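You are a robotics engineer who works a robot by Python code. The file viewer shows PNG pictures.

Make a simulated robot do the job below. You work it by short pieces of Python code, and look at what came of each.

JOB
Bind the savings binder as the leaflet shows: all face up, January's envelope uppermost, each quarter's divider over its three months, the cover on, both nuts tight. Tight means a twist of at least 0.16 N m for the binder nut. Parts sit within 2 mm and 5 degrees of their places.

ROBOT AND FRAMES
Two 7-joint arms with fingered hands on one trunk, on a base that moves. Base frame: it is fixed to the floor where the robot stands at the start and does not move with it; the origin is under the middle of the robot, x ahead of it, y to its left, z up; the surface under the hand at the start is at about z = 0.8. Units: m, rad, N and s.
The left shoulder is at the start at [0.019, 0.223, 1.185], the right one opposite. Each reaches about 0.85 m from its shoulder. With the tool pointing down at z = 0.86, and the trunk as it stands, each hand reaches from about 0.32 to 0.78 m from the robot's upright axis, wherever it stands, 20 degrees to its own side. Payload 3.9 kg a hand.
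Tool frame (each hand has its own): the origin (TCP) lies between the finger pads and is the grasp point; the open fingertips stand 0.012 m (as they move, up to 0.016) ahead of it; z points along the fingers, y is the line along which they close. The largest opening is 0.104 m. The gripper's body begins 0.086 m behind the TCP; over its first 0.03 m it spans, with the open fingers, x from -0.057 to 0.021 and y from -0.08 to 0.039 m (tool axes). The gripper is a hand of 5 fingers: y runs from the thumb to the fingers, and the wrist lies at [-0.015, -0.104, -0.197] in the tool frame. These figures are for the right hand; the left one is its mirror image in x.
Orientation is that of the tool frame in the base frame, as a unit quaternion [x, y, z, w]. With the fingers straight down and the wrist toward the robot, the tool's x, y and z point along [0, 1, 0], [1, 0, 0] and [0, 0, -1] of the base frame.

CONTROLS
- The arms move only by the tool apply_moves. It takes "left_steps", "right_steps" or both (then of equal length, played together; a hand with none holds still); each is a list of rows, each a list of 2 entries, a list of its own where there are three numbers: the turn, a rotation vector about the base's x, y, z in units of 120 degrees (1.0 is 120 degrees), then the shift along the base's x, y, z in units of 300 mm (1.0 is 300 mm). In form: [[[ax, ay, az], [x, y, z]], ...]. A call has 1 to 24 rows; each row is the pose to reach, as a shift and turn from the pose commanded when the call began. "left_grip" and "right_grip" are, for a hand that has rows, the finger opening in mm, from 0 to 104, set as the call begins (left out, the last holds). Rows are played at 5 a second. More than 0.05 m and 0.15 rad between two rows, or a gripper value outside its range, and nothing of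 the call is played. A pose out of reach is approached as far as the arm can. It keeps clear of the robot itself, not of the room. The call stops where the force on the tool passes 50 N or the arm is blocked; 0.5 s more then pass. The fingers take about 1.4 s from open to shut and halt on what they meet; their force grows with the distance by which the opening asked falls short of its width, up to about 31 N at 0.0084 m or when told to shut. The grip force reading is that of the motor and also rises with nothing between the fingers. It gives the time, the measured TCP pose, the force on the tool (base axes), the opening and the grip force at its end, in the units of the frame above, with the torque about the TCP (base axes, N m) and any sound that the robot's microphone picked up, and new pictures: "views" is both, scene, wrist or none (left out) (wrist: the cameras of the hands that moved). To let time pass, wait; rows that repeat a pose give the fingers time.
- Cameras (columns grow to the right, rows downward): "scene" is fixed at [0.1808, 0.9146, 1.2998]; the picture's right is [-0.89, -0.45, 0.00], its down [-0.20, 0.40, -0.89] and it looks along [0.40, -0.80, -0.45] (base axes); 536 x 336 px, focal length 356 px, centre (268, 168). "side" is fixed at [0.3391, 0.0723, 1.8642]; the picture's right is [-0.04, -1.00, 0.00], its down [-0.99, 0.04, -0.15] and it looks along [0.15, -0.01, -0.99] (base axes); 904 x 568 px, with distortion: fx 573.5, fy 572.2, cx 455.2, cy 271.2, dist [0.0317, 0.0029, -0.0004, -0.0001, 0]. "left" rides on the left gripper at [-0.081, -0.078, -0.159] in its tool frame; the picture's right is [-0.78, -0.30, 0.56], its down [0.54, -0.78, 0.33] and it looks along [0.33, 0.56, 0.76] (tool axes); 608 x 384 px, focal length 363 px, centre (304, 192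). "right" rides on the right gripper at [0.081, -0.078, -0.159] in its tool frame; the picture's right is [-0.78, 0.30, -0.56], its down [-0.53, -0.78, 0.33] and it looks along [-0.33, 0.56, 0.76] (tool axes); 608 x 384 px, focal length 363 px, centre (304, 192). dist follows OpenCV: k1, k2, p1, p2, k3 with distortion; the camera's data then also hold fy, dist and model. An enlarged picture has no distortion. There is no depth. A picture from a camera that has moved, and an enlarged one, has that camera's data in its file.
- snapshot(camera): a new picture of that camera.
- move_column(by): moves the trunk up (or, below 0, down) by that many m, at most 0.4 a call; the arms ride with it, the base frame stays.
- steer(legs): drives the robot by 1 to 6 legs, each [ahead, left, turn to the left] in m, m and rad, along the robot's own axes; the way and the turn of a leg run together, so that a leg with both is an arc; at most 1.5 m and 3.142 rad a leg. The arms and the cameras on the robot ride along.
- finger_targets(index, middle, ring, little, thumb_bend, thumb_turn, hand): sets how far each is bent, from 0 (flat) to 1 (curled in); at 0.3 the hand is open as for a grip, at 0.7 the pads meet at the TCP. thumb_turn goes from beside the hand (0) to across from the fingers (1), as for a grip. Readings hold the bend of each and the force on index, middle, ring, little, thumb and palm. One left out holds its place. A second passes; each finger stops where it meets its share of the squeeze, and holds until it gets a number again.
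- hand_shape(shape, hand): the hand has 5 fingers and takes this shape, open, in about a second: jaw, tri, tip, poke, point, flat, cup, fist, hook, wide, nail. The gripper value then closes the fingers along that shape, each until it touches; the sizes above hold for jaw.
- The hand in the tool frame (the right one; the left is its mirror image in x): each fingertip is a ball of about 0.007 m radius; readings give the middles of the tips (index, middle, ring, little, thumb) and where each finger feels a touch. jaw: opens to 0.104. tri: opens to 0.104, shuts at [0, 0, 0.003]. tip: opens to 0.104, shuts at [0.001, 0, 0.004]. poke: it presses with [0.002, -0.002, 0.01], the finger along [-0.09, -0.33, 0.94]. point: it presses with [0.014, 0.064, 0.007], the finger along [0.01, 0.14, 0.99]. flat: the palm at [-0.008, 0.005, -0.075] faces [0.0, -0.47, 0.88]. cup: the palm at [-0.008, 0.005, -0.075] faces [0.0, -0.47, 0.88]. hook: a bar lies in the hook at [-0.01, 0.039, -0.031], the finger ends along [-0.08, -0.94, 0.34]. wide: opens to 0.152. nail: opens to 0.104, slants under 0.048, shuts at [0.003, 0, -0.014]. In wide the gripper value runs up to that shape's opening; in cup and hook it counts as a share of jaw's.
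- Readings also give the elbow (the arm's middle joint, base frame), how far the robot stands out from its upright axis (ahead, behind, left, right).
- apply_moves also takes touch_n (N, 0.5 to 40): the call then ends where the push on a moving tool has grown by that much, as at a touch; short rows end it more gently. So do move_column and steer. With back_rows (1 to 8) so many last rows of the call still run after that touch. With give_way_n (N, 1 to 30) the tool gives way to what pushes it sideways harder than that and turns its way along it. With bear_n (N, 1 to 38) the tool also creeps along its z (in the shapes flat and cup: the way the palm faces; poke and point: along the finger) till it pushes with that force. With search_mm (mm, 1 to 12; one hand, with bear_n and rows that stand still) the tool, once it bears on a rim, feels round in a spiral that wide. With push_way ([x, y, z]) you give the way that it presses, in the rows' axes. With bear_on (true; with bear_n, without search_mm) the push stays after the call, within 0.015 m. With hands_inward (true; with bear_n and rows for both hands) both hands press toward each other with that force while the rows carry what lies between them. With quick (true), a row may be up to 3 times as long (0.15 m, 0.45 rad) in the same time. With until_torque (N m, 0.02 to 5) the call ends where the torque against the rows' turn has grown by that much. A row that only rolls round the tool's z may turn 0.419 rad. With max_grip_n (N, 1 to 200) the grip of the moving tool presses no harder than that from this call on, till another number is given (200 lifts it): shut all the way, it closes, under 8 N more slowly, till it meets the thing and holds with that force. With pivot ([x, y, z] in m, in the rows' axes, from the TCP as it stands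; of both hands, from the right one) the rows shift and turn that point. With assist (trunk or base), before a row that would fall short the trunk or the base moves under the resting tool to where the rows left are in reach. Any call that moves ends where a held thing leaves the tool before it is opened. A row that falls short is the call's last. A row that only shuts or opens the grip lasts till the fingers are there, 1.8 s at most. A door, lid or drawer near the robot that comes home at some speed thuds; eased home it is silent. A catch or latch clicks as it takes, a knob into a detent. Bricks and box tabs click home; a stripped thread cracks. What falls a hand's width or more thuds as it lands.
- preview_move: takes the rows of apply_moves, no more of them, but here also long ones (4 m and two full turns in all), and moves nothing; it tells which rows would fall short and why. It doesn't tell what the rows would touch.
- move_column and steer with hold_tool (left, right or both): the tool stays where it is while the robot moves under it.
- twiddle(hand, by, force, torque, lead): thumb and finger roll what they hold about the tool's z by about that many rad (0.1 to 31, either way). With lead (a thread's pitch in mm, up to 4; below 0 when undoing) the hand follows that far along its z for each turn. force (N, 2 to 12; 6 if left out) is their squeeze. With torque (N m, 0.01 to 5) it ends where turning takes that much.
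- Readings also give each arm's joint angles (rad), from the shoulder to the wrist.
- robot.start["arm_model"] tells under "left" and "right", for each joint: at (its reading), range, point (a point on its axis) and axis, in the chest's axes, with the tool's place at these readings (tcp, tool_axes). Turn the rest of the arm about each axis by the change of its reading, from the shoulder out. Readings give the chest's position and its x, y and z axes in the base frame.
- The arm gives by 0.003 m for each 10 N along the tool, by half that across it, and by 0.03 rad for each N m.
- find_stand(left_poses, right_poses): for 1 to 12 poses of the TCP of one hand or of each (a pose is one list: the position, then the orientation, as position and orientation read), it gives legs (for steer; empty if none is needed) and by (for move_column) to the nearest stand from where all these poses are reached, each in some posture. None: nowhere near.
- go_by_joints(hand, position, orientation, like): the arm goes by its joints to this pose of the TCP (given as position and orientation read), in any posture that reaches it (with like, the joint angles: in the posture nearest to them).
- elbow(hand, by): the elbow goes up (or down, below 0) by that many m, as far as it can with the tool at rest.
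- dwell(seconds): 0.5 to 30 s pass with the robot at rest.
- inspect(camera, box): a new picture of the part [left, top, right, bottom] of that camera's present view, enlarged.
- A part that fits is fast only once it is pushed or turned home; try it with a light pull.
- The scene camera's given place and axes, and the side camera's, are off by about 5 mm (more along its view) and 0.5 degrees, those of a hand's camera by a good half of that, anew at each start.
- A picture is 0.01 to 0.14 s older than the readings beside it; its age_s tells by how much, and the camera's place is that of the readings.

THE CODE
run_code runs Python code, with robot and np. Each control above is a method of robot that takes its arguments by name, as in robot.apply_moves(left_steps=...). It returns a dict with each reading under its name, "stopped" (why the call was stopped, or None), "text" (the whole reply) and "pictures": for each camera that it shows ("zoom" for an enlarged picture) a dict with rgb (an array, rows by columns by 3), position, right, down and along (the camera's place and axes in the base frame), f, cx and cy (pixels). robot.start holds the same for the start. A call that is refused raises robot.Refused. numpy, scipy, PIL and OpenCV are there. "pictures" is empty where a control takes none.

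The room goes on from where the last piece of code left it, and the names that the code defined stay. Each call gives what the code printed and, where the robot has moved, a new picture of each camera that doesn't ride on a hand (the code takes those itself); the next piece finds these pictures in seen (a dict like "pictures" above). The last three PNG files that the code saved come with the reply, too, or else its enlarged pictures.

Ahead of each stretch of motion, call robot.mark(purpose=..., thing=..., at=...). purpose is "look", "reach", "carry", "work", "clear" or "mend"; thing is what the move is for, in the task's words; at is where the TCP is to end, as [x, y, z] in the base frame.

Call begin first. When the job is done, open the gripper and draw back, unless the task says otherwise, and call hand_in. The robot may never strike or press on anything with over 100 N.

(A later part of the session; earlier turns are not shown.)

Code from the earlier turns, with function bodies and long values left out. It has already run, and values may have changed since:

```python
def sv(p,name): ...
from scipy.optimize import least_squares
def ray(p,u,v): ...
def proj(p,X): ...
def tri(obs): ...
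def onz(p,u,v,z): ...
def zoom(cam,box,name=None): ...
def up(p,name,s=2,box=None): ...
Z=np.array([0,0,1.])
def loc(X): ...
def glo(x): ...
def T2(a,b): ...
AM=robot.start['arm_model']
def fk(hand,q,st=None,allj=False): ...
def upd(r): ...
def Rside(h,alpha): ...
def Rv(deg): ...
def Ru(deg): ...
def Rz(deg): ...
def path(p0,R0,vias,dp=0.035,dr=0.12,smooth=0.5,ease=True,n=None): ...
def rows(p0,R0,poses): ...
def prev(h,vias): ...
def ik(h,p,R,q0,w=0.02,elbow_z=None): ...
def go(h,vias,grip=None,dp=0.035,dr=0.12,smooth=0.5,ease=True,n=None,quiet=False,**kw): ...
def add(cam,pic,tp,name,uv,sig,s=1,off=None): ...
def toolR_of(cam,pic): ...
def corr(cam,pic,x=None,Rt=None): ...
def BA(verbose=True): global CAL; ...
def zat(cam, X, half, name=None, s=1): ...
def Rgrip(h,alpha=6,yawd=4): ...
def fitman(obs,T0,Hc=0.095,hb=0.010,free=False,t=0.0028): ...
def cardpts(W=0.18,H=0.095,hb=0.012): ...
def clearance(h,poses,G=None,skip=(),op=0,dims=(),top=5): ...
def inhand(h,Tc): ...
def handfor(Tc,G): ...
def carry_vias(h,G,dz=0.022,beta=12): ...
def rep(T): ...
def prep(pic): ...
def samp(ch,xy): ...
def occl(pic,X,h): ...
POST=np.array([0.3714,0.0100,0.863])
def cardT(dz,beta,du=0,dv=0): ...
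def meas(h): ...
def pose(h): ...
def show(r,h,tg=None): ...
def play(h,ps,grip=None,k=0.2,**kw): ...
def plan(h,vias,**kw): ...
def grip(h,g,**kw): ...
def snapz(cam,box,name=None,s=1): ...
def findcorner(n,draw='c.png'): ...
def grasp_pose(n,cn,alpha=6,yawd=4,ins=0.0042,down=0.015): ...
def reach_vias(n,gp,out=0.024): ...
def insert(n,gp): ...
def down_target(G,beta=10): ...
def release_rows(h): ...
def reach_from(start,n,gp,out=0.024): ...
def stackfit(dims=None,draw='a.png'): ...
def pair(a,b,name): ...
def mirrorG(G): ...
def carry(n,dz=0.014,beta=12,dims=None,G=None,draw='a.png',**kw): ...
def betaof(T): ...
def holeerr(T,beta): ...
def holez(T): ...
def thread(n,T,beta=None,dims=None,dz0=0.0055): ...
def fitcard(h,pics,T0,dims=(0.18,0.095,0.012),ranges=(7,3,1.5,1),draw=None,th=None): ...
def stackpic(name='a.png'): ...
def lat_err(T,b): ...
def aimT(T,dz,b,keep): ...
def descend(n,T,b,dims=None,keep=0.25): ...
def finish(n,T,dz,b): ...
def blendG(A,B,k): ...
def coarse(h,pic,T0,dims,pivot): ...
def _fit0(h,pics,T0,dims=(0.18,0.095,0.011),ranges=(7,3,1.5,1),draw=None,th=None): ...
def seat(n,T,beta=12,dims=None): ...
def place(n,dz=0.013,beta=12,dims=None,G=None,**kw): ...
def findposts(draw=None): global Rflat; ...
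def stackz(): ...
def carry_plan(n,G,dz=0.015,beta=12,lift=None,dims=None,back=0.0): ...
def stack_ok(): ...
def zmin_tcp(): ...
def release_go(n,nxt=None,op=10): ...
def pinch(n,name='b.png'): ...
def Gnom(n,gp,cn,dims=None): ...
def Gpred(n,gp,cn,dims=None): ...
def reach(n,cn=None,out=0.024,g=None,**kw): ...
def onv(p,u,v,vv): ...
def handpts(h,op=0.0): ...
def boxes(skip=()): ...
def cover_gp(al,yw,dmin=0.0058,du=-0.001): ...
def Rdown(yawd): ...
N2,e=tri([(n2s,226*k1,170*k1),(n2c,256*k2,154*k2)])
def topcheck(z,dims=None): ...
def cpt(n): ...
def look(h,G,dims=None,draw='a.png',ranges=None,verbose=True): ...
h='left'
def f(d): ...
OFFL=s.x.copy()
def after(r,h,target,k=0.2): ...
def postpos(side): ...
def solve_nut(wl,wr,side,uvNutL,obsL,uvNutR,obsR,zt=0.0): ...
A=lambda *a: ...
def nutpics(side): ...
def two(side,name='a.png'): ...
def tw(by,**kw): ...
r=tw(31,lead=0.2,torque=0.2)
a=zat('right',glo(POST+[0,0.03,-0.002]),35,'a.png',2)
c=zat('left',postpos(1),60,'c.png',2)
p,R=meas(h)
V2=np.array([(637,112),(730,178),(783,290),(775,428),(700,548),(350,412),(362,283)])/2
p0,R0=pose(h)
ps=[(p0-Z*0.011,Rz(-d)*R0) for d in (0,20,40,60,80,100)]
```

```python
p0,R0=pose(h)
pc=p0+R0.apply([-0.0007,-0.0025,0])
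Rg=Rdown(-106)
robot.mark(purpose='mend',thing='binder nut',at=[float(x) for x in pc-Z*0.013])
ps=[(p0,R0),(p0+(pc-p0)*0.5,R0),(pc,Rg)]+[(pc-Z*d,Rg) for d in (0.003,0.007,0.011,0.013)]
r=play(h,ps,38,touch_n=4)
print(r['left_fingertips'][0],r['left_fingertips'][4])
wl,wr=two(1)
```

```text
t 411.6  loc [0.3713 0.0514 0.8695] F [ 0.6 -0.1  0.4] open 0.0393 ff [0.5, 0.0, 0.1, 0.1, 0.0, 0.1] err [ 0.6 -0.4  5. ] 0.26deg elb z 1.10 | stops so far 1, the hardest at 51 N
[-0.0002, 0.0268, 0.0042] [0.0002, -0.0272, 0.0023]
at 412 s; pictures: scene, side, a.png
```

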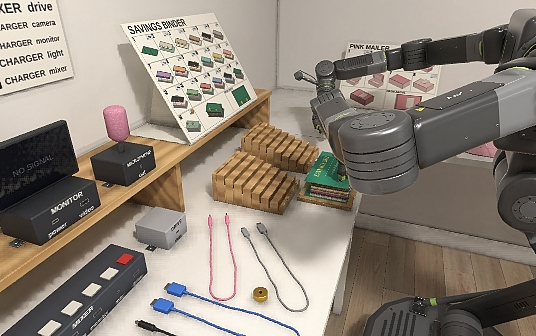

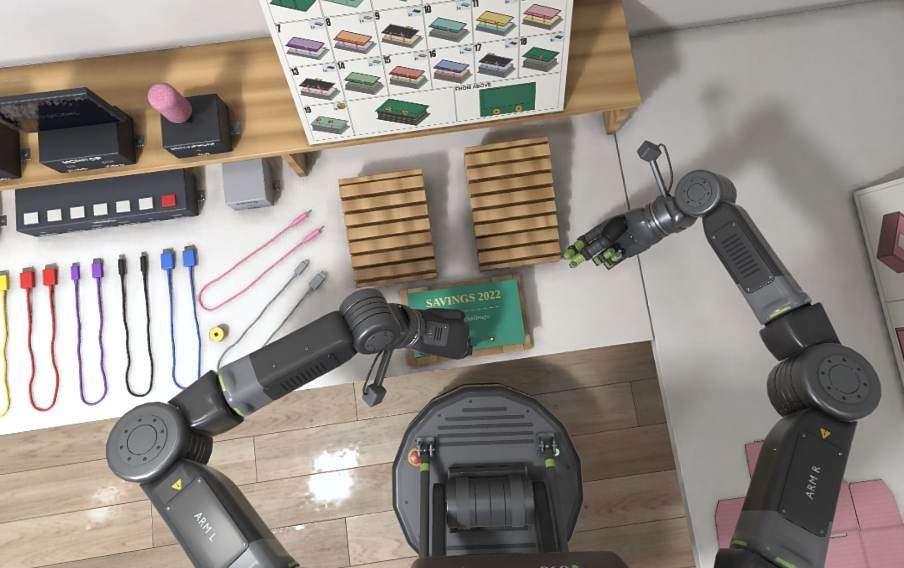

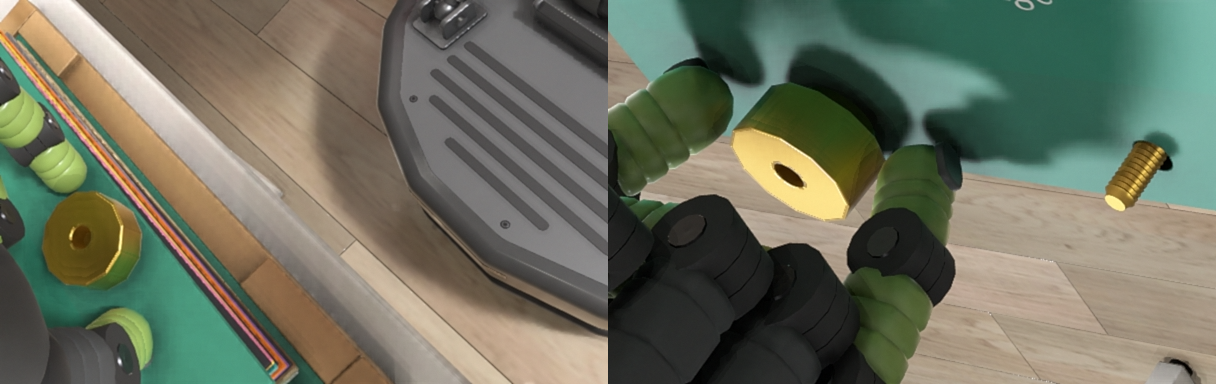

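```python
p,R=meas(h)
c=zat('left',p,60,'c.png',2)
a=zat('right',glo(POST+[0,0.04,-0.002]),40,'a.png',2)
for zt in (-0.002,0,0.002):
    o,d=ray(wl,81,236);Zt=R.apply([0,0,1]);n=o+d*((p+Zt*zt-o)@Zt)/(d@Zt);print(zt,(R.inv().apply(n-p)*1e3).round(1))
    o,d=ray(wl,91,245);n=o+d*((p+Zt*zt-o)@Zt)/(d@Zt);print('  held',(R.inv().apply(n-p)*1e3).round(1))
```

```text
-0.002 [-4.9 -2.9 -2. ]
  held [-6.9 -6.7 -2. ]
0 [-3.9 -1.9  0. ]
  held [-5.9 -5.8  0. ]
0.002 [-2.9 -1.   2. ]
  held [-4.9 -4.9  2. ]
at 412 s; pictures: c.png, a.png
```

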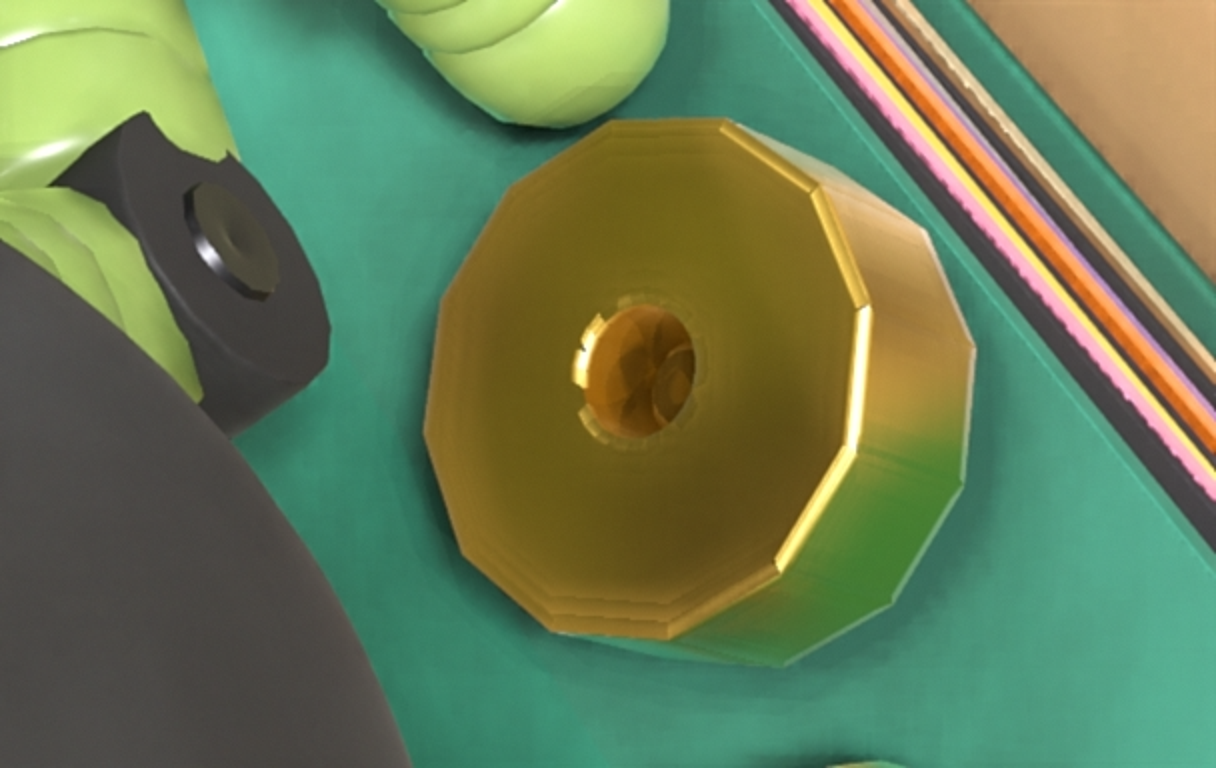

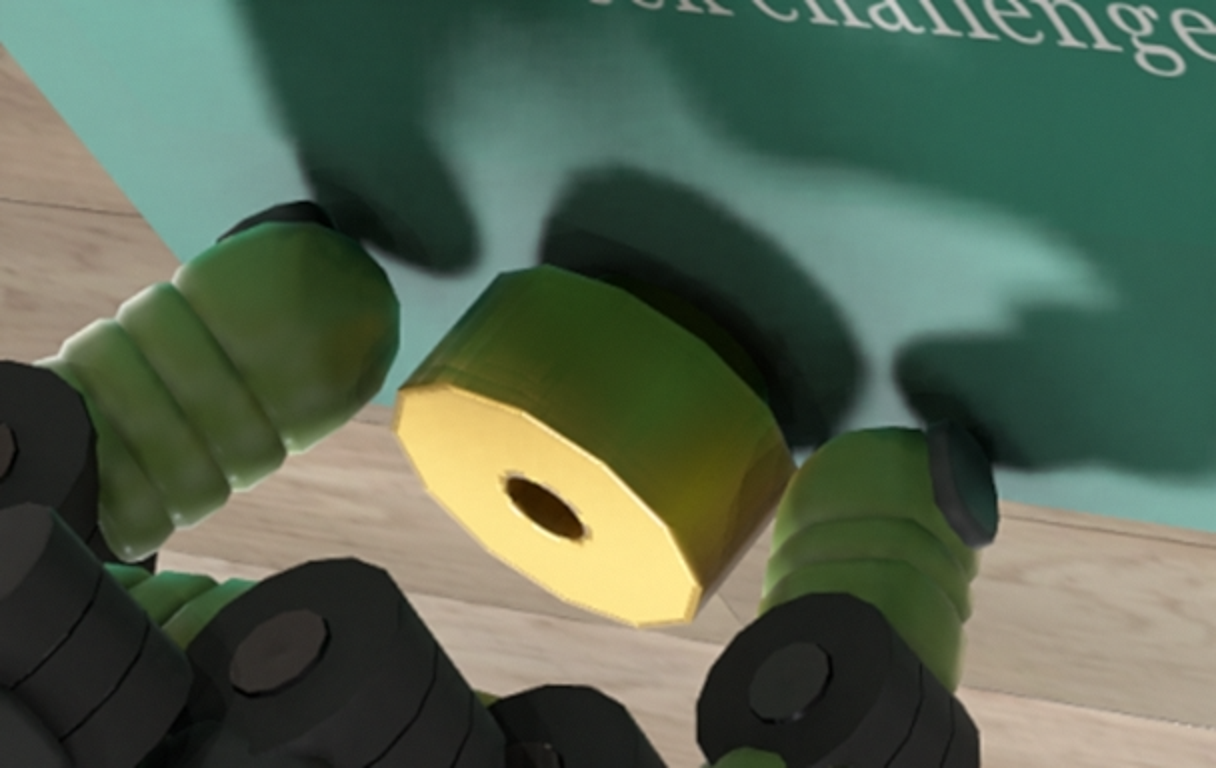

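```python
V2=np.array([(612,120),(727,120),(818,188),(868,307),(855,448),(780,570),(668,638),(552,630),(462,553),(425,430),(442,300),(510,188)])/2
def fitnut(c,V2,zs=(-0.002,0,0.002,0.004,0.006)):
    p,R=meas(h)
    for zt in zs:
        L=np.array([loc(onz(c,u,v,p[2]-zt)) for u,v in V2])
        s=least_squares(lambda x:np.linalg.norm(L[:,:2]-x[:2],axis=1)-x[2],[*L[:,:2].mean(0),0.013])
        an=np.degrees(np.arctan2(L[:,1]-s.x[1],L[:,0]-s.x[0]))
        print(zt,s.x.round(4),round(np.degrees(np.angle(np.exp(12j*np.radians(an)).mean()))/12,1),'in tool',(R.inv().apply(glo(np.r_[s.x[:2],p[2]-zt])-p)*1e3).round(1))
fitnut(c,V2)
for i in (0,4):
    print(proj(c,p+R.apply(r['left_fingertips'][i]))*2, proj(a,p+OFFL+R.apply(r['left_fingertips'][i]))*2)
```

```text
-0.002 [0.3676 0.0559 0.0131] -0.6 in tool [-4.8 -3.2 -2. ]
0 [0.3683 0.0547 0.0133] -0.6 in tool [-3.8 -2.3 -0. ]
0.002 [0.369  0.0534 0.0134] -0.6 in tool [-2.8 -1.3  2. ]
0.004 [0.3697 0.0522 0.0136] -0.6 in tool [-1.8 -0.3  4. ]
0.006 [0.3704 0.051  0.0138] -0.6 in tool [-0.8  0.7  6. ]
[467.2345 -42.8645] [879.8263 494.5771]
[761.7015 887.8391] [283.4938 306.7892]
at 412 s; pictures: none, as the robot has not moved
```

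```python
robot.mark(purpose='work',thing='binder nut',at=[float(x) for x in pose(h)[0]])
r=grip(h,0,max_grip_n=20)
print(r['left_fingertips'][0],r['left_fingertips'][4],r.get('left_touch'),r['left_torque'],r['left_grip_force'])
c=zat('left',meas(h)[0],60,'c.png',2)
```

```text
t 413.4  loc [0.3721 0.0509 0.868 ] F [ 0.5 -2.3 -0.3] open 0.0203 ff [19.4, 0.1, 0.0, 0.0, 17.1, 0.0] err [ 1.2 -1.1  3.3] 0.30deg elb z 1.10 | stops so far 1, the hardest at 51 N
[-0.0002, 0.0164, 0.004] [-0.0008, -0.0164, 0.0024] [[-0.0006, 0.0131, 0.0037], None, None, None, [0.0003, -0.0126, 0.0019]] [0.01, 0.01, 0.05] 19.9
at 413 s; pictures: scene, side, c.png
```

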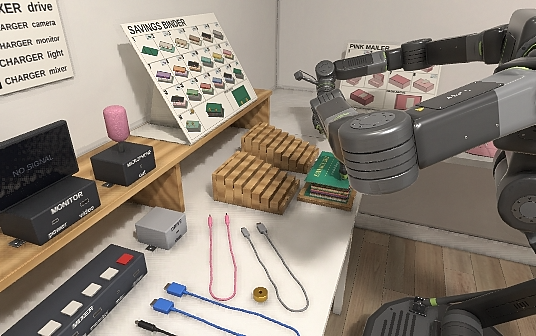

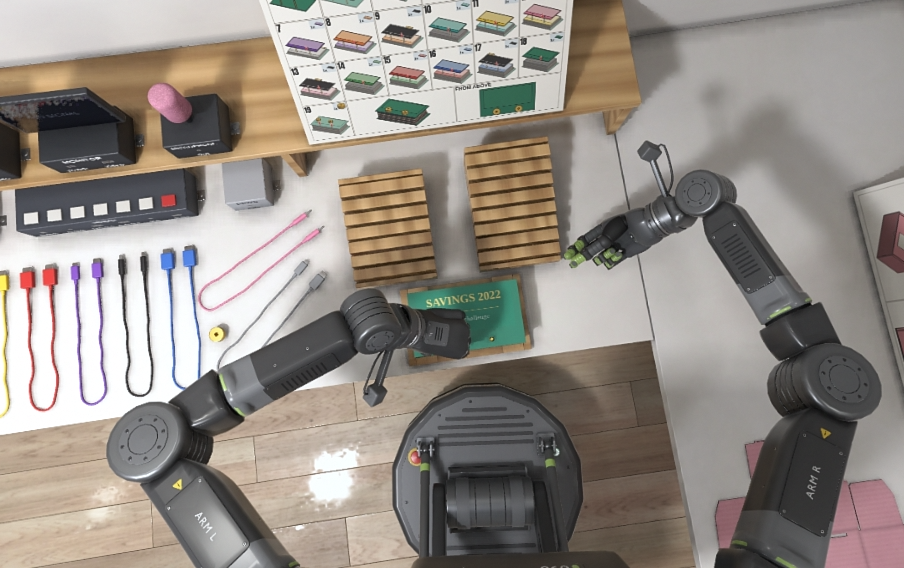

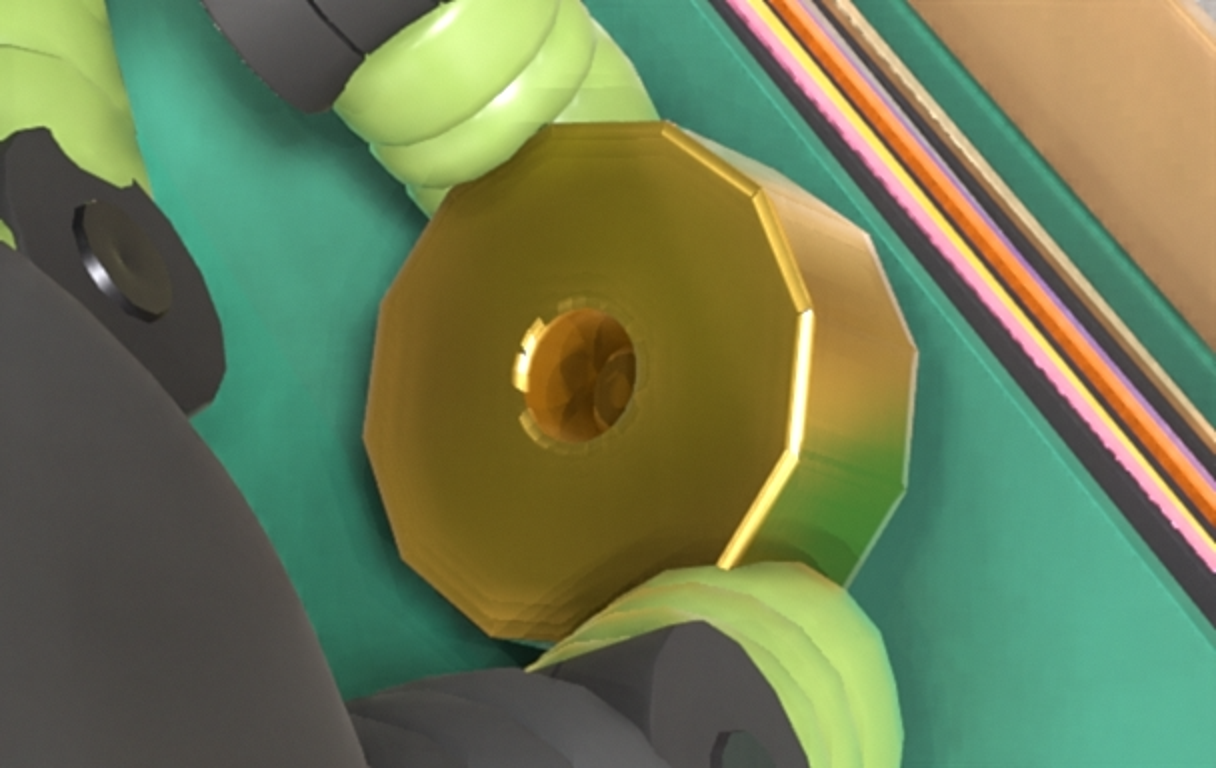

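```python
def wturn(step,n,tq):
    p0,R0=pose(h);y0=meas(h)[1]
    ps=[(p0,Rz(-np.degrees(step*(i+1)))*R0) for i in range(n)]
    r=play(h,ps,k=0,until_torque=tq)
    print('turned',(meas(h)[1]*y0.inv()).as_rotvec(degrees=True).round(1),'torque',r['left_torque'],r['left_fingertips'][0],r['left_fingertips'][4],r.get('left_touch'),r['stopped'])
    print([l for l in r['text'].split('\n') if 'sound' in l or 'hear' in l or 'torque' in l])
    return r
robot.mark(purpose='work',thing='binder nut',at=[float(x) for x in pose(h)[0]])
r=wturn(0.04,24,0.2)
c=zat('left',meas(h)[0],60,'c.png',2)
a=zat('right',glo(POST+[0,0.04,-0.002]),40,'a.png',2)
```

```text
t 417.9 stopped in row 10 (left hand): the torque grew by the amount asked; the commanded pose is now the measured one loc [0.3718 0.0505 0.8683] F [ 2.2 -2.3  0.6] open 0.0197 ff [20.3, 0.1, 0.1, 0.1, 18.6, 0.1] err [ 1.  -1.4  3.6] 34.38deg elb z 1.10 | stops so far 1, the hardest at 51 N | stopped in row 10 (left hand) the torque grew by the amount asked; the commanded pose is now the measured one
   !! pose reset stopped in row 10 (left hand): the torque grew by the amount asked; the commanded pose is now the measured one [ 1.2 -0.5 -0.6]
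turned [ -0.3   0.1 -20.6] torque [-0.01, 0.02, 0.23] [-0.0001, 0.0174, 0.0049] [-0.0012, -0.0171, 0.0013] [[-0.0009, 0.0123, 0.0038], None, None, None, [0.0, -0.0136, 0.0013]] stopped in row 10 (left hand): the torque grew by the amount asked; the commanded pose is now the measured one
['left_torque: [-0.01, 0.02, 0.23]', 'right_torque: [0.01, -0.02, -0.03]', 'stopped in row 10 (left hand): the torque grew by the amount asked; the commanded pose is now the measured one']
at 418 s; pictures: scene, side, c.png, a.png
```

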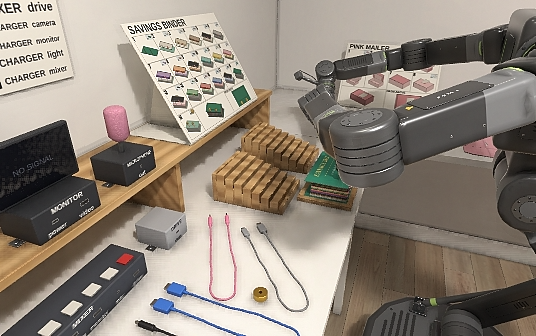

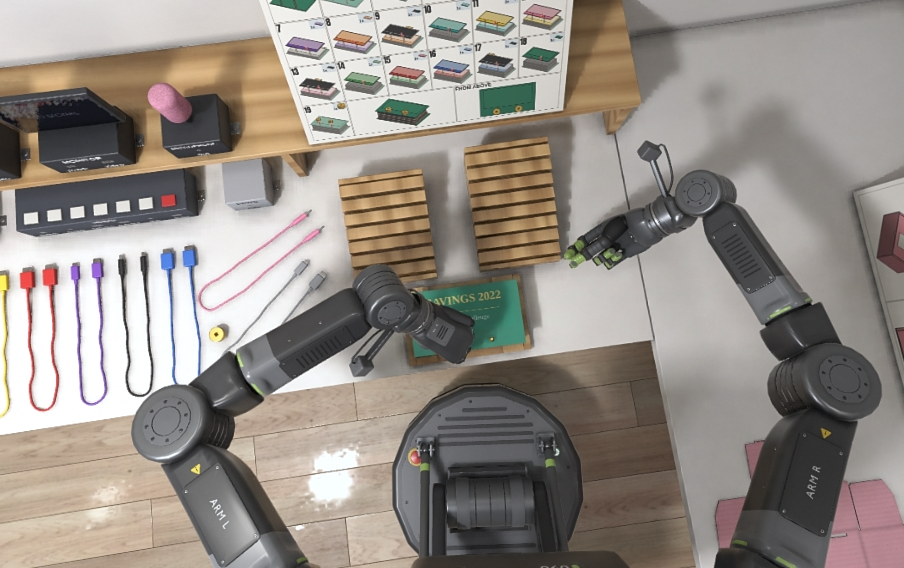

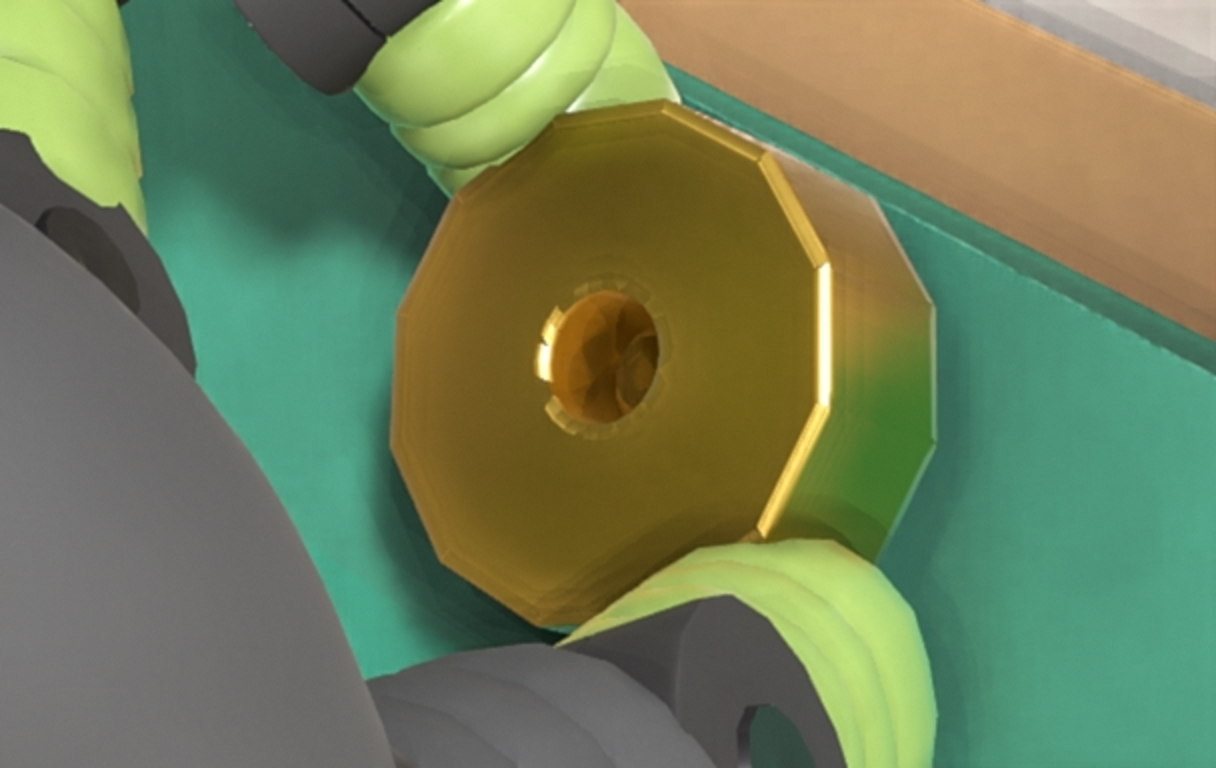

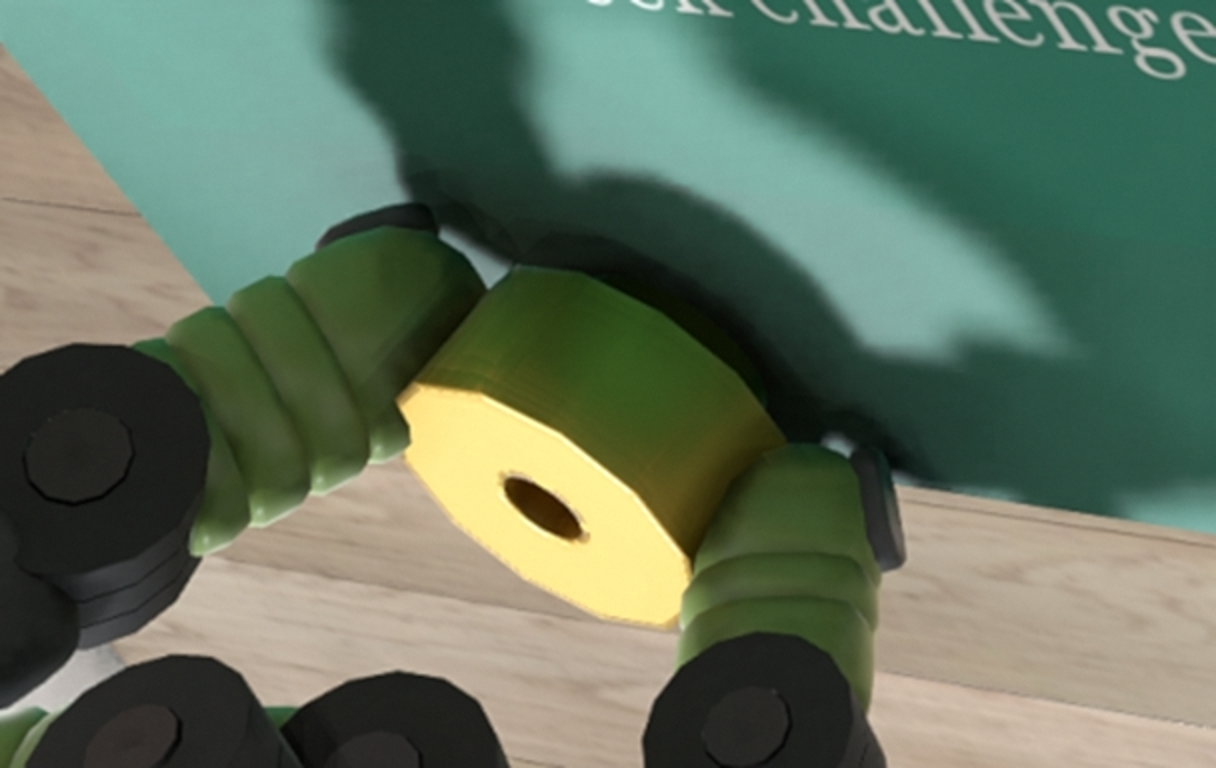

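```python
print(N2,loc(N2) if N2[2]>0.5 else '')
X=glo(np.array([0.4492,0.4618,0.8121]))
s1=zat('side',X,48,'a.png',1);s2=zat('scene',X,30,'b.png',2)
print(proj(s1,X),proj(s2,X)*2)
```

```text
[0.3995 0.5054 0.8121] [0.4492 0.4618 0.8121]
[433.0936 288.1145] [527.5117 340.982 ]
at 418 s; pictures: a.png, b.png
```

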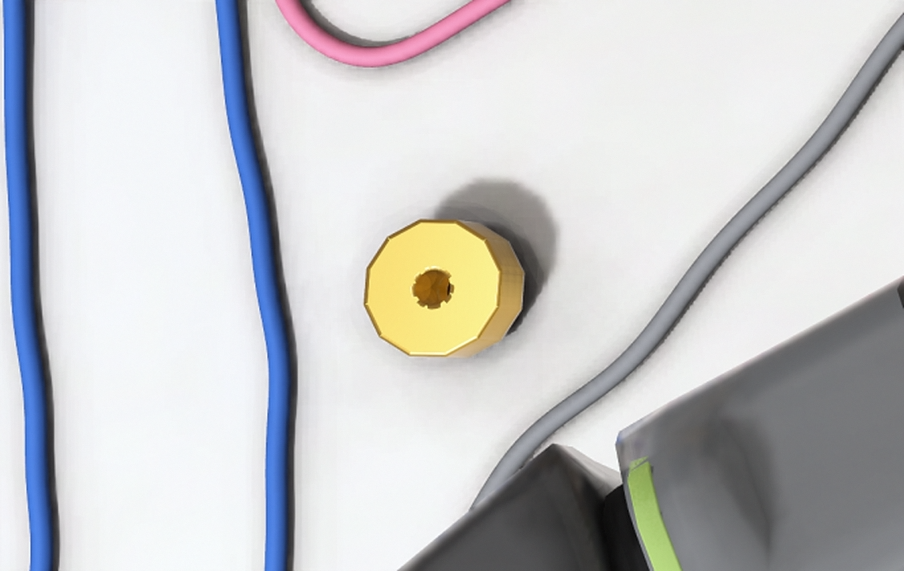

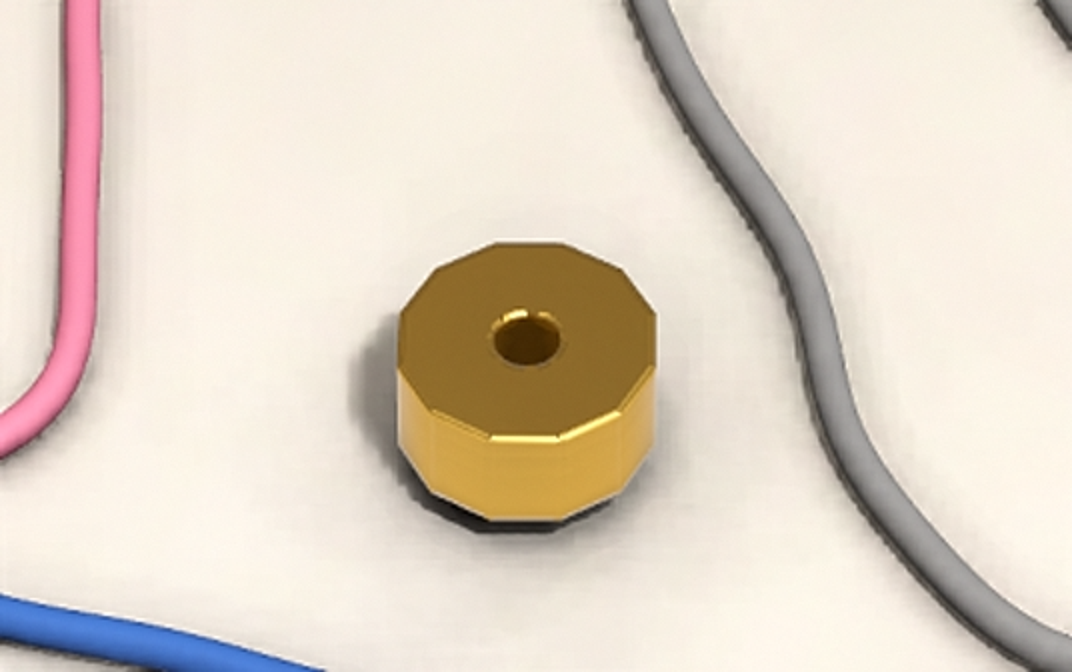

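```python
p0,R0=pose(h);print(loc(p0),(R0*Rdown(0).inv()).as_rotvec(degrees=True))
print('right cam',loc(a['position']))
q0=r['left_joint angles'];rg=np.array(AM[h]['range']);print(rg.T)
for yaw in (-14,-44,-74):
    q=q0
    ps=path(p0,R0,[(p0+Z*0.045,R0),(N2+Z*0.06,Rdown(yaw)),(N2,Rdown(yaw))])
    for p,R in ps: q,e,el,wr_=ik(h,p,R,q)
    print(yaw,q.round(2),round(e,4),loc(el),len(ps))
    for y2 in (-25,-45,-75,-105):
        q2=q
        for p,R in path(N2,Rdown(yaw),[(N2+Z*0.08,Rdown(yaw)),(postpos(-1)+Z*0.04,Rdown(y2)),(postpos(-1),Rdown(y2))]): q2,e,el,wr_=ik(h,p,R,q2)
        if yaw==-44: print('    post',y2,q2.round(2),round(e,4),loc(el))
for yaw,y2 in ((-44,-45),(-44,-75),(-14,-25)):
    ps=[(p0+Z*0.045,R0),(N2+Z*0.06,Rdown(yaw)),(N2,Rdown(yaw)),(N2+Z*0.08,Rdown(yaw)),(postpos(-1)+Z*0.04,Rdown(y2)),(postpos(-1),Rdown(y2)),(postpos(-1),Rdown(y2-60))]
    print(yaw,y2,robot.preview_move(left_steps=rows(p0,R0,ps))['text'][:300])
```

```text
[0.3721 0.0514 0.8641] [  -0.0744   -0.5057 -126.6208]
right cam [ 0.6052 -0.2903  1.0207]
[[-1.1519 -0.4014 -2.5656  0.0349 -2.8623 -2.0071 -3.002 ]
 [ 2.9671  2.5656  2.5656  2.5133  2.8623  2.0071  3.002 ]]
-14 [ 1.04  1.56 -1.56  1.67  1.51 -0.37 -0.01] 0.0 [0.0977 0.5428 1.1698] 21
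-44 [ 1.02  1.48 -1.49  1.43  2.28 -0.67 -1.19] 0.0 [0.1194 0.5376 1.1561] 17
    post -25 [ 1.08  0.49 -1.48  2.17  0.47 -1.51  1.28] 0.0 [0.3152 0.3277 1.0333]
    post -45 [ 1.09  0.58 -1.46  2.15  0.62 -1.23  0.91] 0.0 [0.3083 0.3569 1.0455]
    post -75 [ 1.18  0.64 -1.48  2.03  1.07 -0.93  0.2 ] 0.0 [0.3109 0.3736 1.0708]
    post -105 [ 1.24  0.59 -1.5   1.82  1.6  -0.96 -0.62] 0.0 [0.325  0.3559 1.0831]
-74 [ 1.02  1.32 -1.4   1.15  2.32 -1.13 -1.69] 0.0 [0.1607 0.5216 1.1307] 16
-44 -45 every row is in reach
left fingertips at the last pose, as now bent (base frame): [[0.37, -0.01, 0.865], [0.381, 0.009, 0.927], [0.398, 0.007, 0.935], [0.41, 0.006, 0.94], [0.374, 0.025, 0.867]]
-44 -75 every row is in reach
left fingertips at the last pose, as now bent (base frame): [[0.362, -0.006, 0.865], [0.38, 0.004, 0.927], [0.394, -0.006, 0.935], [0.404, -0.012, 0.94], [0.383, 0.022, 0.867]]
-14 -25 every row is in reach
left fingertips at the last pose, as now bent (base frame): [[0.376, -0.01, 0.865], [0.38, 0.012, 0.927], [0.396, 0.016, 0.935], [0.408, 0.019, 0.94], [0.368, 0.025, 0.867]]
at 418 s; pictures: scene, side
```

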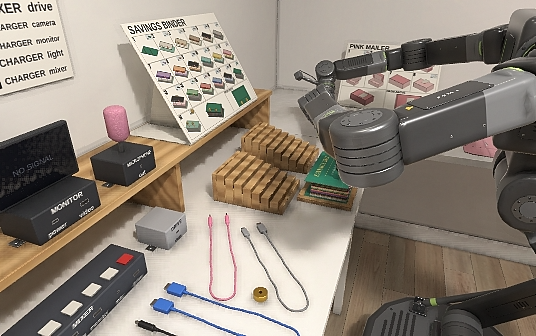

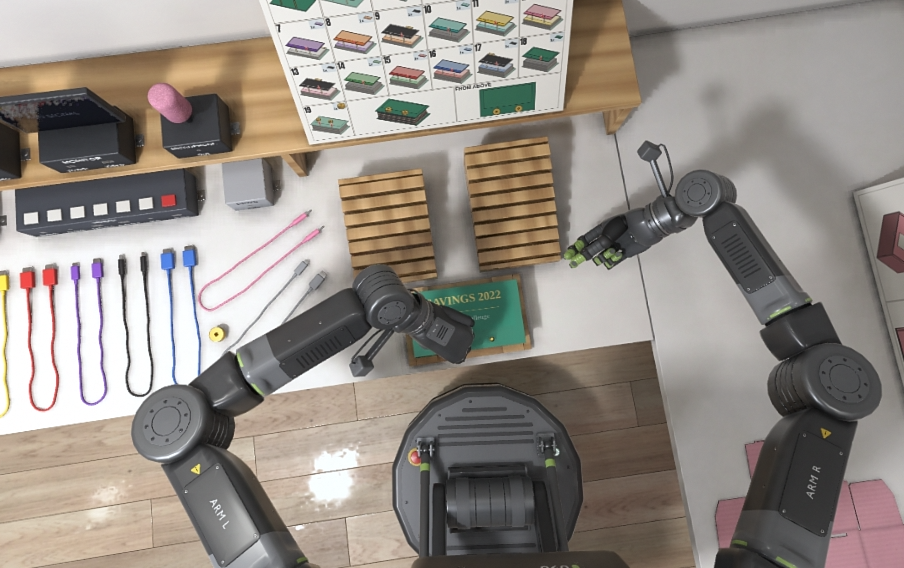

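```python
p0,R0=pose(h);Rn=Rdown(-44)
pre=N2+Z*0.022
mid=glo(np.array([0.385,0.13,0.915]))
ps=[(p0,R0),(p0+Z*0.002,R0)]+path(p0+Z*0.002,R0,[(p0+Z*0.04,R0,0.02),(mid,Rdown(-108)),(glo(np.array([0.445,0.44,0.89])),Rn),(pre+Z*0.025,Rn,0.025),(pre,Rn,0.016)],dp=0.038,dr=0.13)
print(len(ps),clearance(h,ps,op=0.04,top=6))
for (p1,R1),(p2,R2) in zip(ps[:-1],ps[1:]): assert np.linalg.norm(p2-p1)<0.049 and (R2*R1.inv()).magnitude()<0.149
assert len(ps)<=24
robot.mark(purpose='reach',thing='binder nut',at=[float(x) for x in N2])
r=play(h,ps,40)
c=zat('left',meas(h)[0]-Z*0.012,75,'c.png',2);s2=zat('scene',N2+Z*0.015,34,'b.png',2)
s1=zat('scene',glo(POST+[0,0,-0.008]),24,'a.png',2)
```

```text
20 [('hand', 'stack', np.float64(1.3), 'row', 0.0, 'pt', 5), ('hand', 'nut2', np.float64(12.7), 'row', 18.75, 'pt', 0), ('hand', 'postL', np.float64(14.7), 'row', 0.0, 'pt', 0), ('hand', 'table', np.float64(23.1), 'row', 18.75, 'pt', 0), ('hand', 'postR', np.float64(37.4), 'row', 0.0, 'pt', 6), ('hand', 'frame', np.float64(43.7), 'row', 0.0, 'pt', 0)]
t 423.9  loc [0.4484 0.4614 0.8397] F [ 0.7  0.3 -0.4] open 0.0401 ff [0.0, 0.0, 0.0, 0.1, 0.1, 0.1] err [-0.7 -0.4  5.6] 0.37deg elb z 1.16 | stops so far 1, the hardest at 51 N
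at 424 s; pictures: scene, side, c.png, b.png, a.png
```

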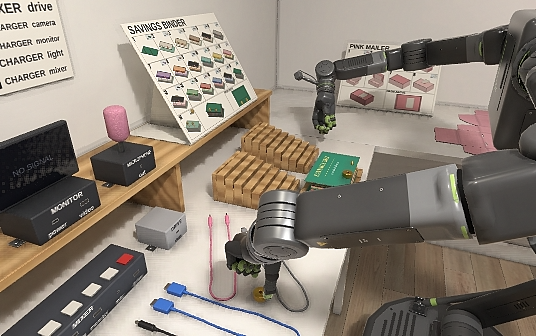

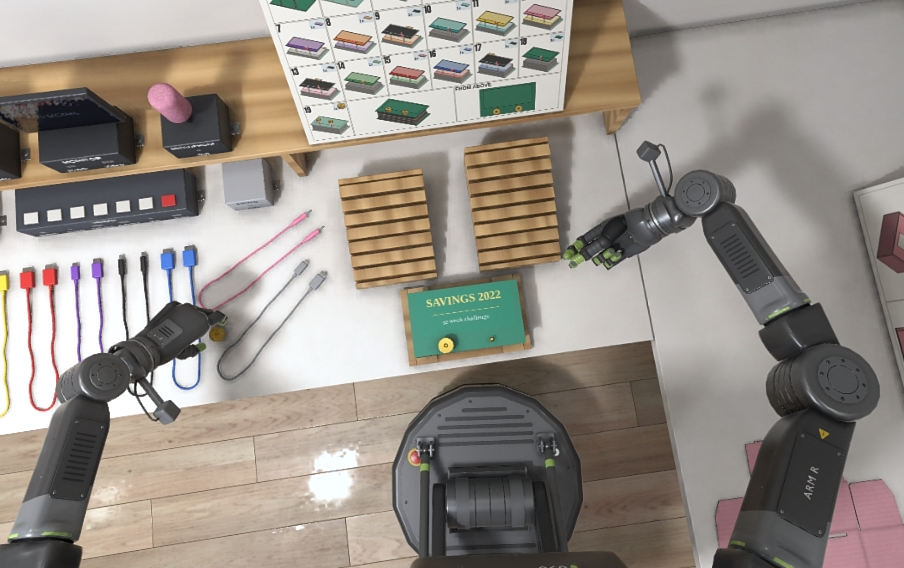

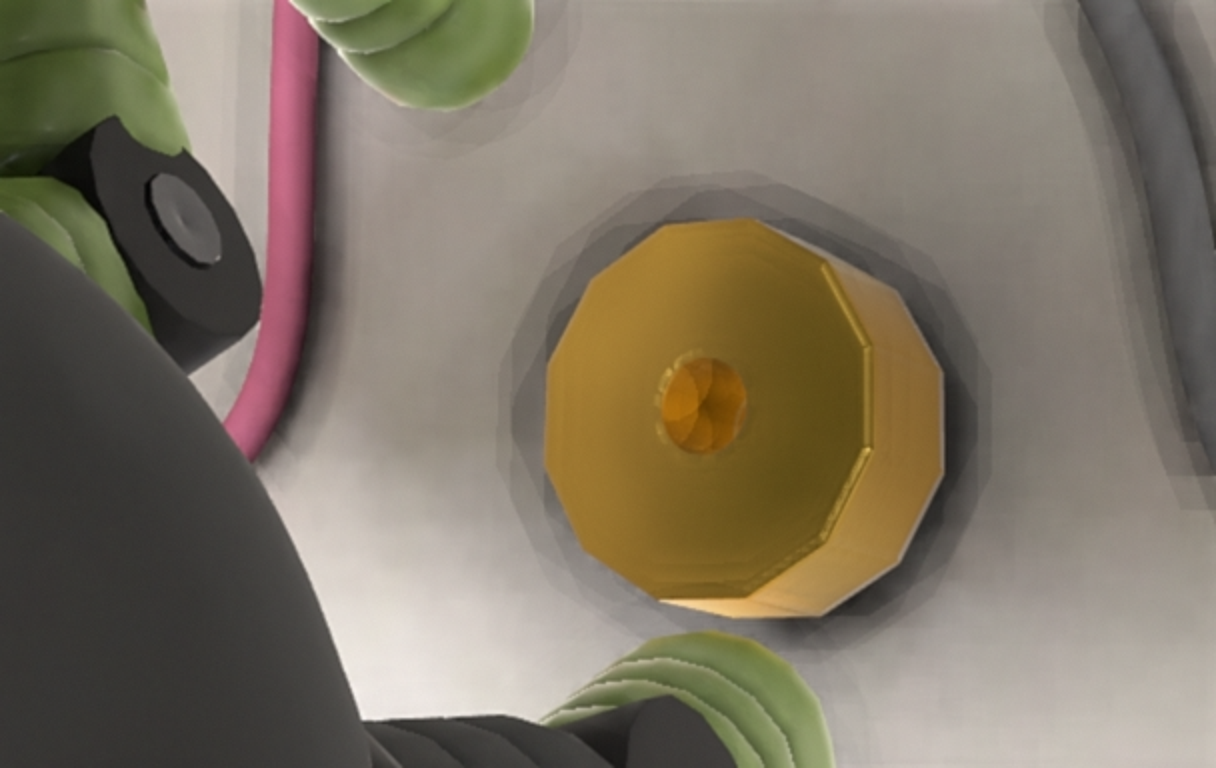

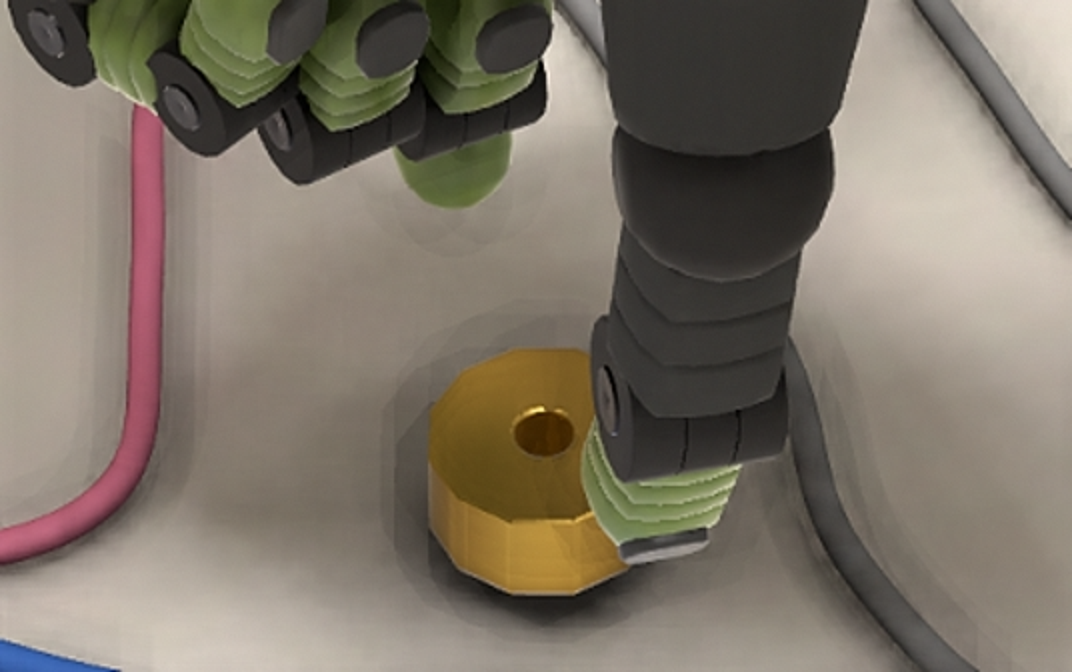

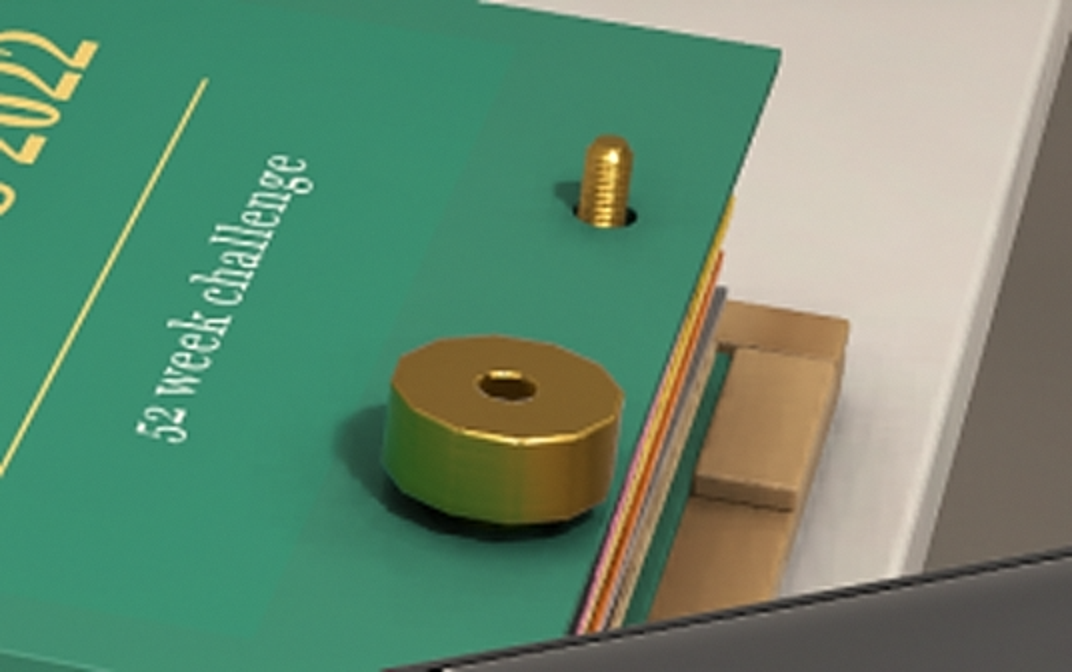

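```python
cc=zat('left',meas(h)[0],60,'d.png',1)
print('gripped reference');fitnut(cc,np.array([(553,124),(664,121),(756,191),(810,311),(795,455),(722,570),(492,636),(401,558),(365,437),(382,305),(450,190)])/2,zs=(-0.004,-0.002,0))
print('now');fitnut(c,np.array([(666,224),(752,218),(826,264),(872,347),(872,449),(826,541),(750,596),(657,598),(584,552),(545,470),(547,371),(590,279)])/2,zs=(0.021,0.023,0.025,0.027))
p,R=meas(h);print(loc(p),loc(pose(h)[0]))
sd=zat('side',glo(POST),40,'a.png',1)
```

```text
gripped reference
-0.004 [0.4456 0.4616 0.013 ] 1.3 in tool [-1.8 -2.2 -4. ]
-0.002 [0.447  0.4617 0.0132] 1.3 in tool [-0.8 -1.2 -2. ]
0 [0.4484 0.4618 0.0134] 1.3 in tool [ 0.3 -0.3  0. ]
now
0.021 [0.4449 0.4609 0.013 ] 6.3 in tool [-2.9 -2.2 21. ]
0.023 [0.4461 0.461  0.0131] 6.3 in tool [-2.  -1.3 23. ]
0.025 [0.4472 0.461  0.0133] 6.3 in tool [-1.1 -0.5 25. ]
0.027 [0.4484 0.4611 0.0134] 6.3 in tool [-0.3  0.3 27. ]
[0.4484 0.4614 0.8397] [0.4491 0.4619 0.8344]
at 424 s; pictures: d.png, a.png
```

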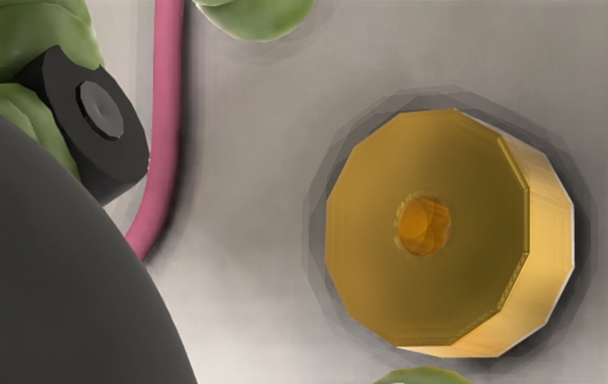

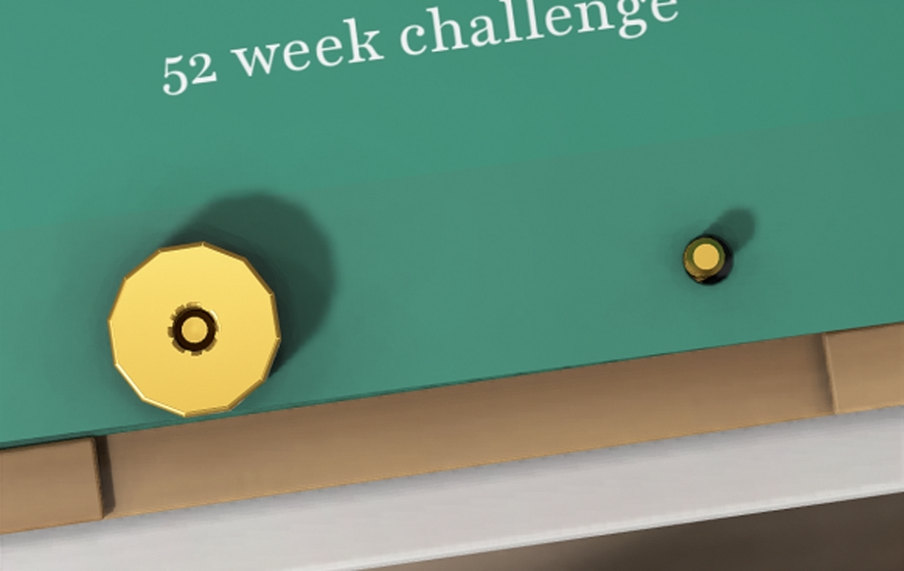

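```python
n1,e=tri([(sd,194.5,329),(s1,507/2,386/2)]);print('nut1 top',loc(n1),e)
pr,e=tri([(sd,706,257),(s1,609/2,141/2)]);print('right tip',loc(pr),e)
hb,e=tri([(sd,709,260),(s1,604/2,214/2)]);print('right hole',loc(hb),e)
findposts()
p0,R0=pose(h);Rn=Rdown(-39)
pg=p0-Z*0.0235+R0.apply([-0.0005,0.0002,0])
robot.mark(purpose='reach',thing='binder nut',at=[float(x) for x in pg])
ps=path(p0,R0,[(pg,Rn)],dp=0.008)
r=play(h,ps,touch_n=4)
cc=zat('left',meas(h)[0],60,'c.png',2)
```

```text
nut1 top [0.3704 0.0505 0.8681] [0.0002 0.0002]
right tip [ 0.3708 -0.0297  0.8636] [0.0001 0.0001]
right hole [ 0.3705 -0.0308  0.8529] [0.0001 0.0001]
posts [0.3709 0.0105 0.864 ] spacing 0.0803 yaw 0.24
t 425.3  loc [0.4467 0.4606 0.8163] F [-0.4  0.3  0.3] open 0.0401 ff [0.0, 0.1, 0.0, 0.0, 0.0, 0.0] err [-2.1 -0.8  5.4] 0.45deg elb z 1.16 | stops so far 1, the hardest at 51 N
at 425 s; pictures: scene, side, c.png
```

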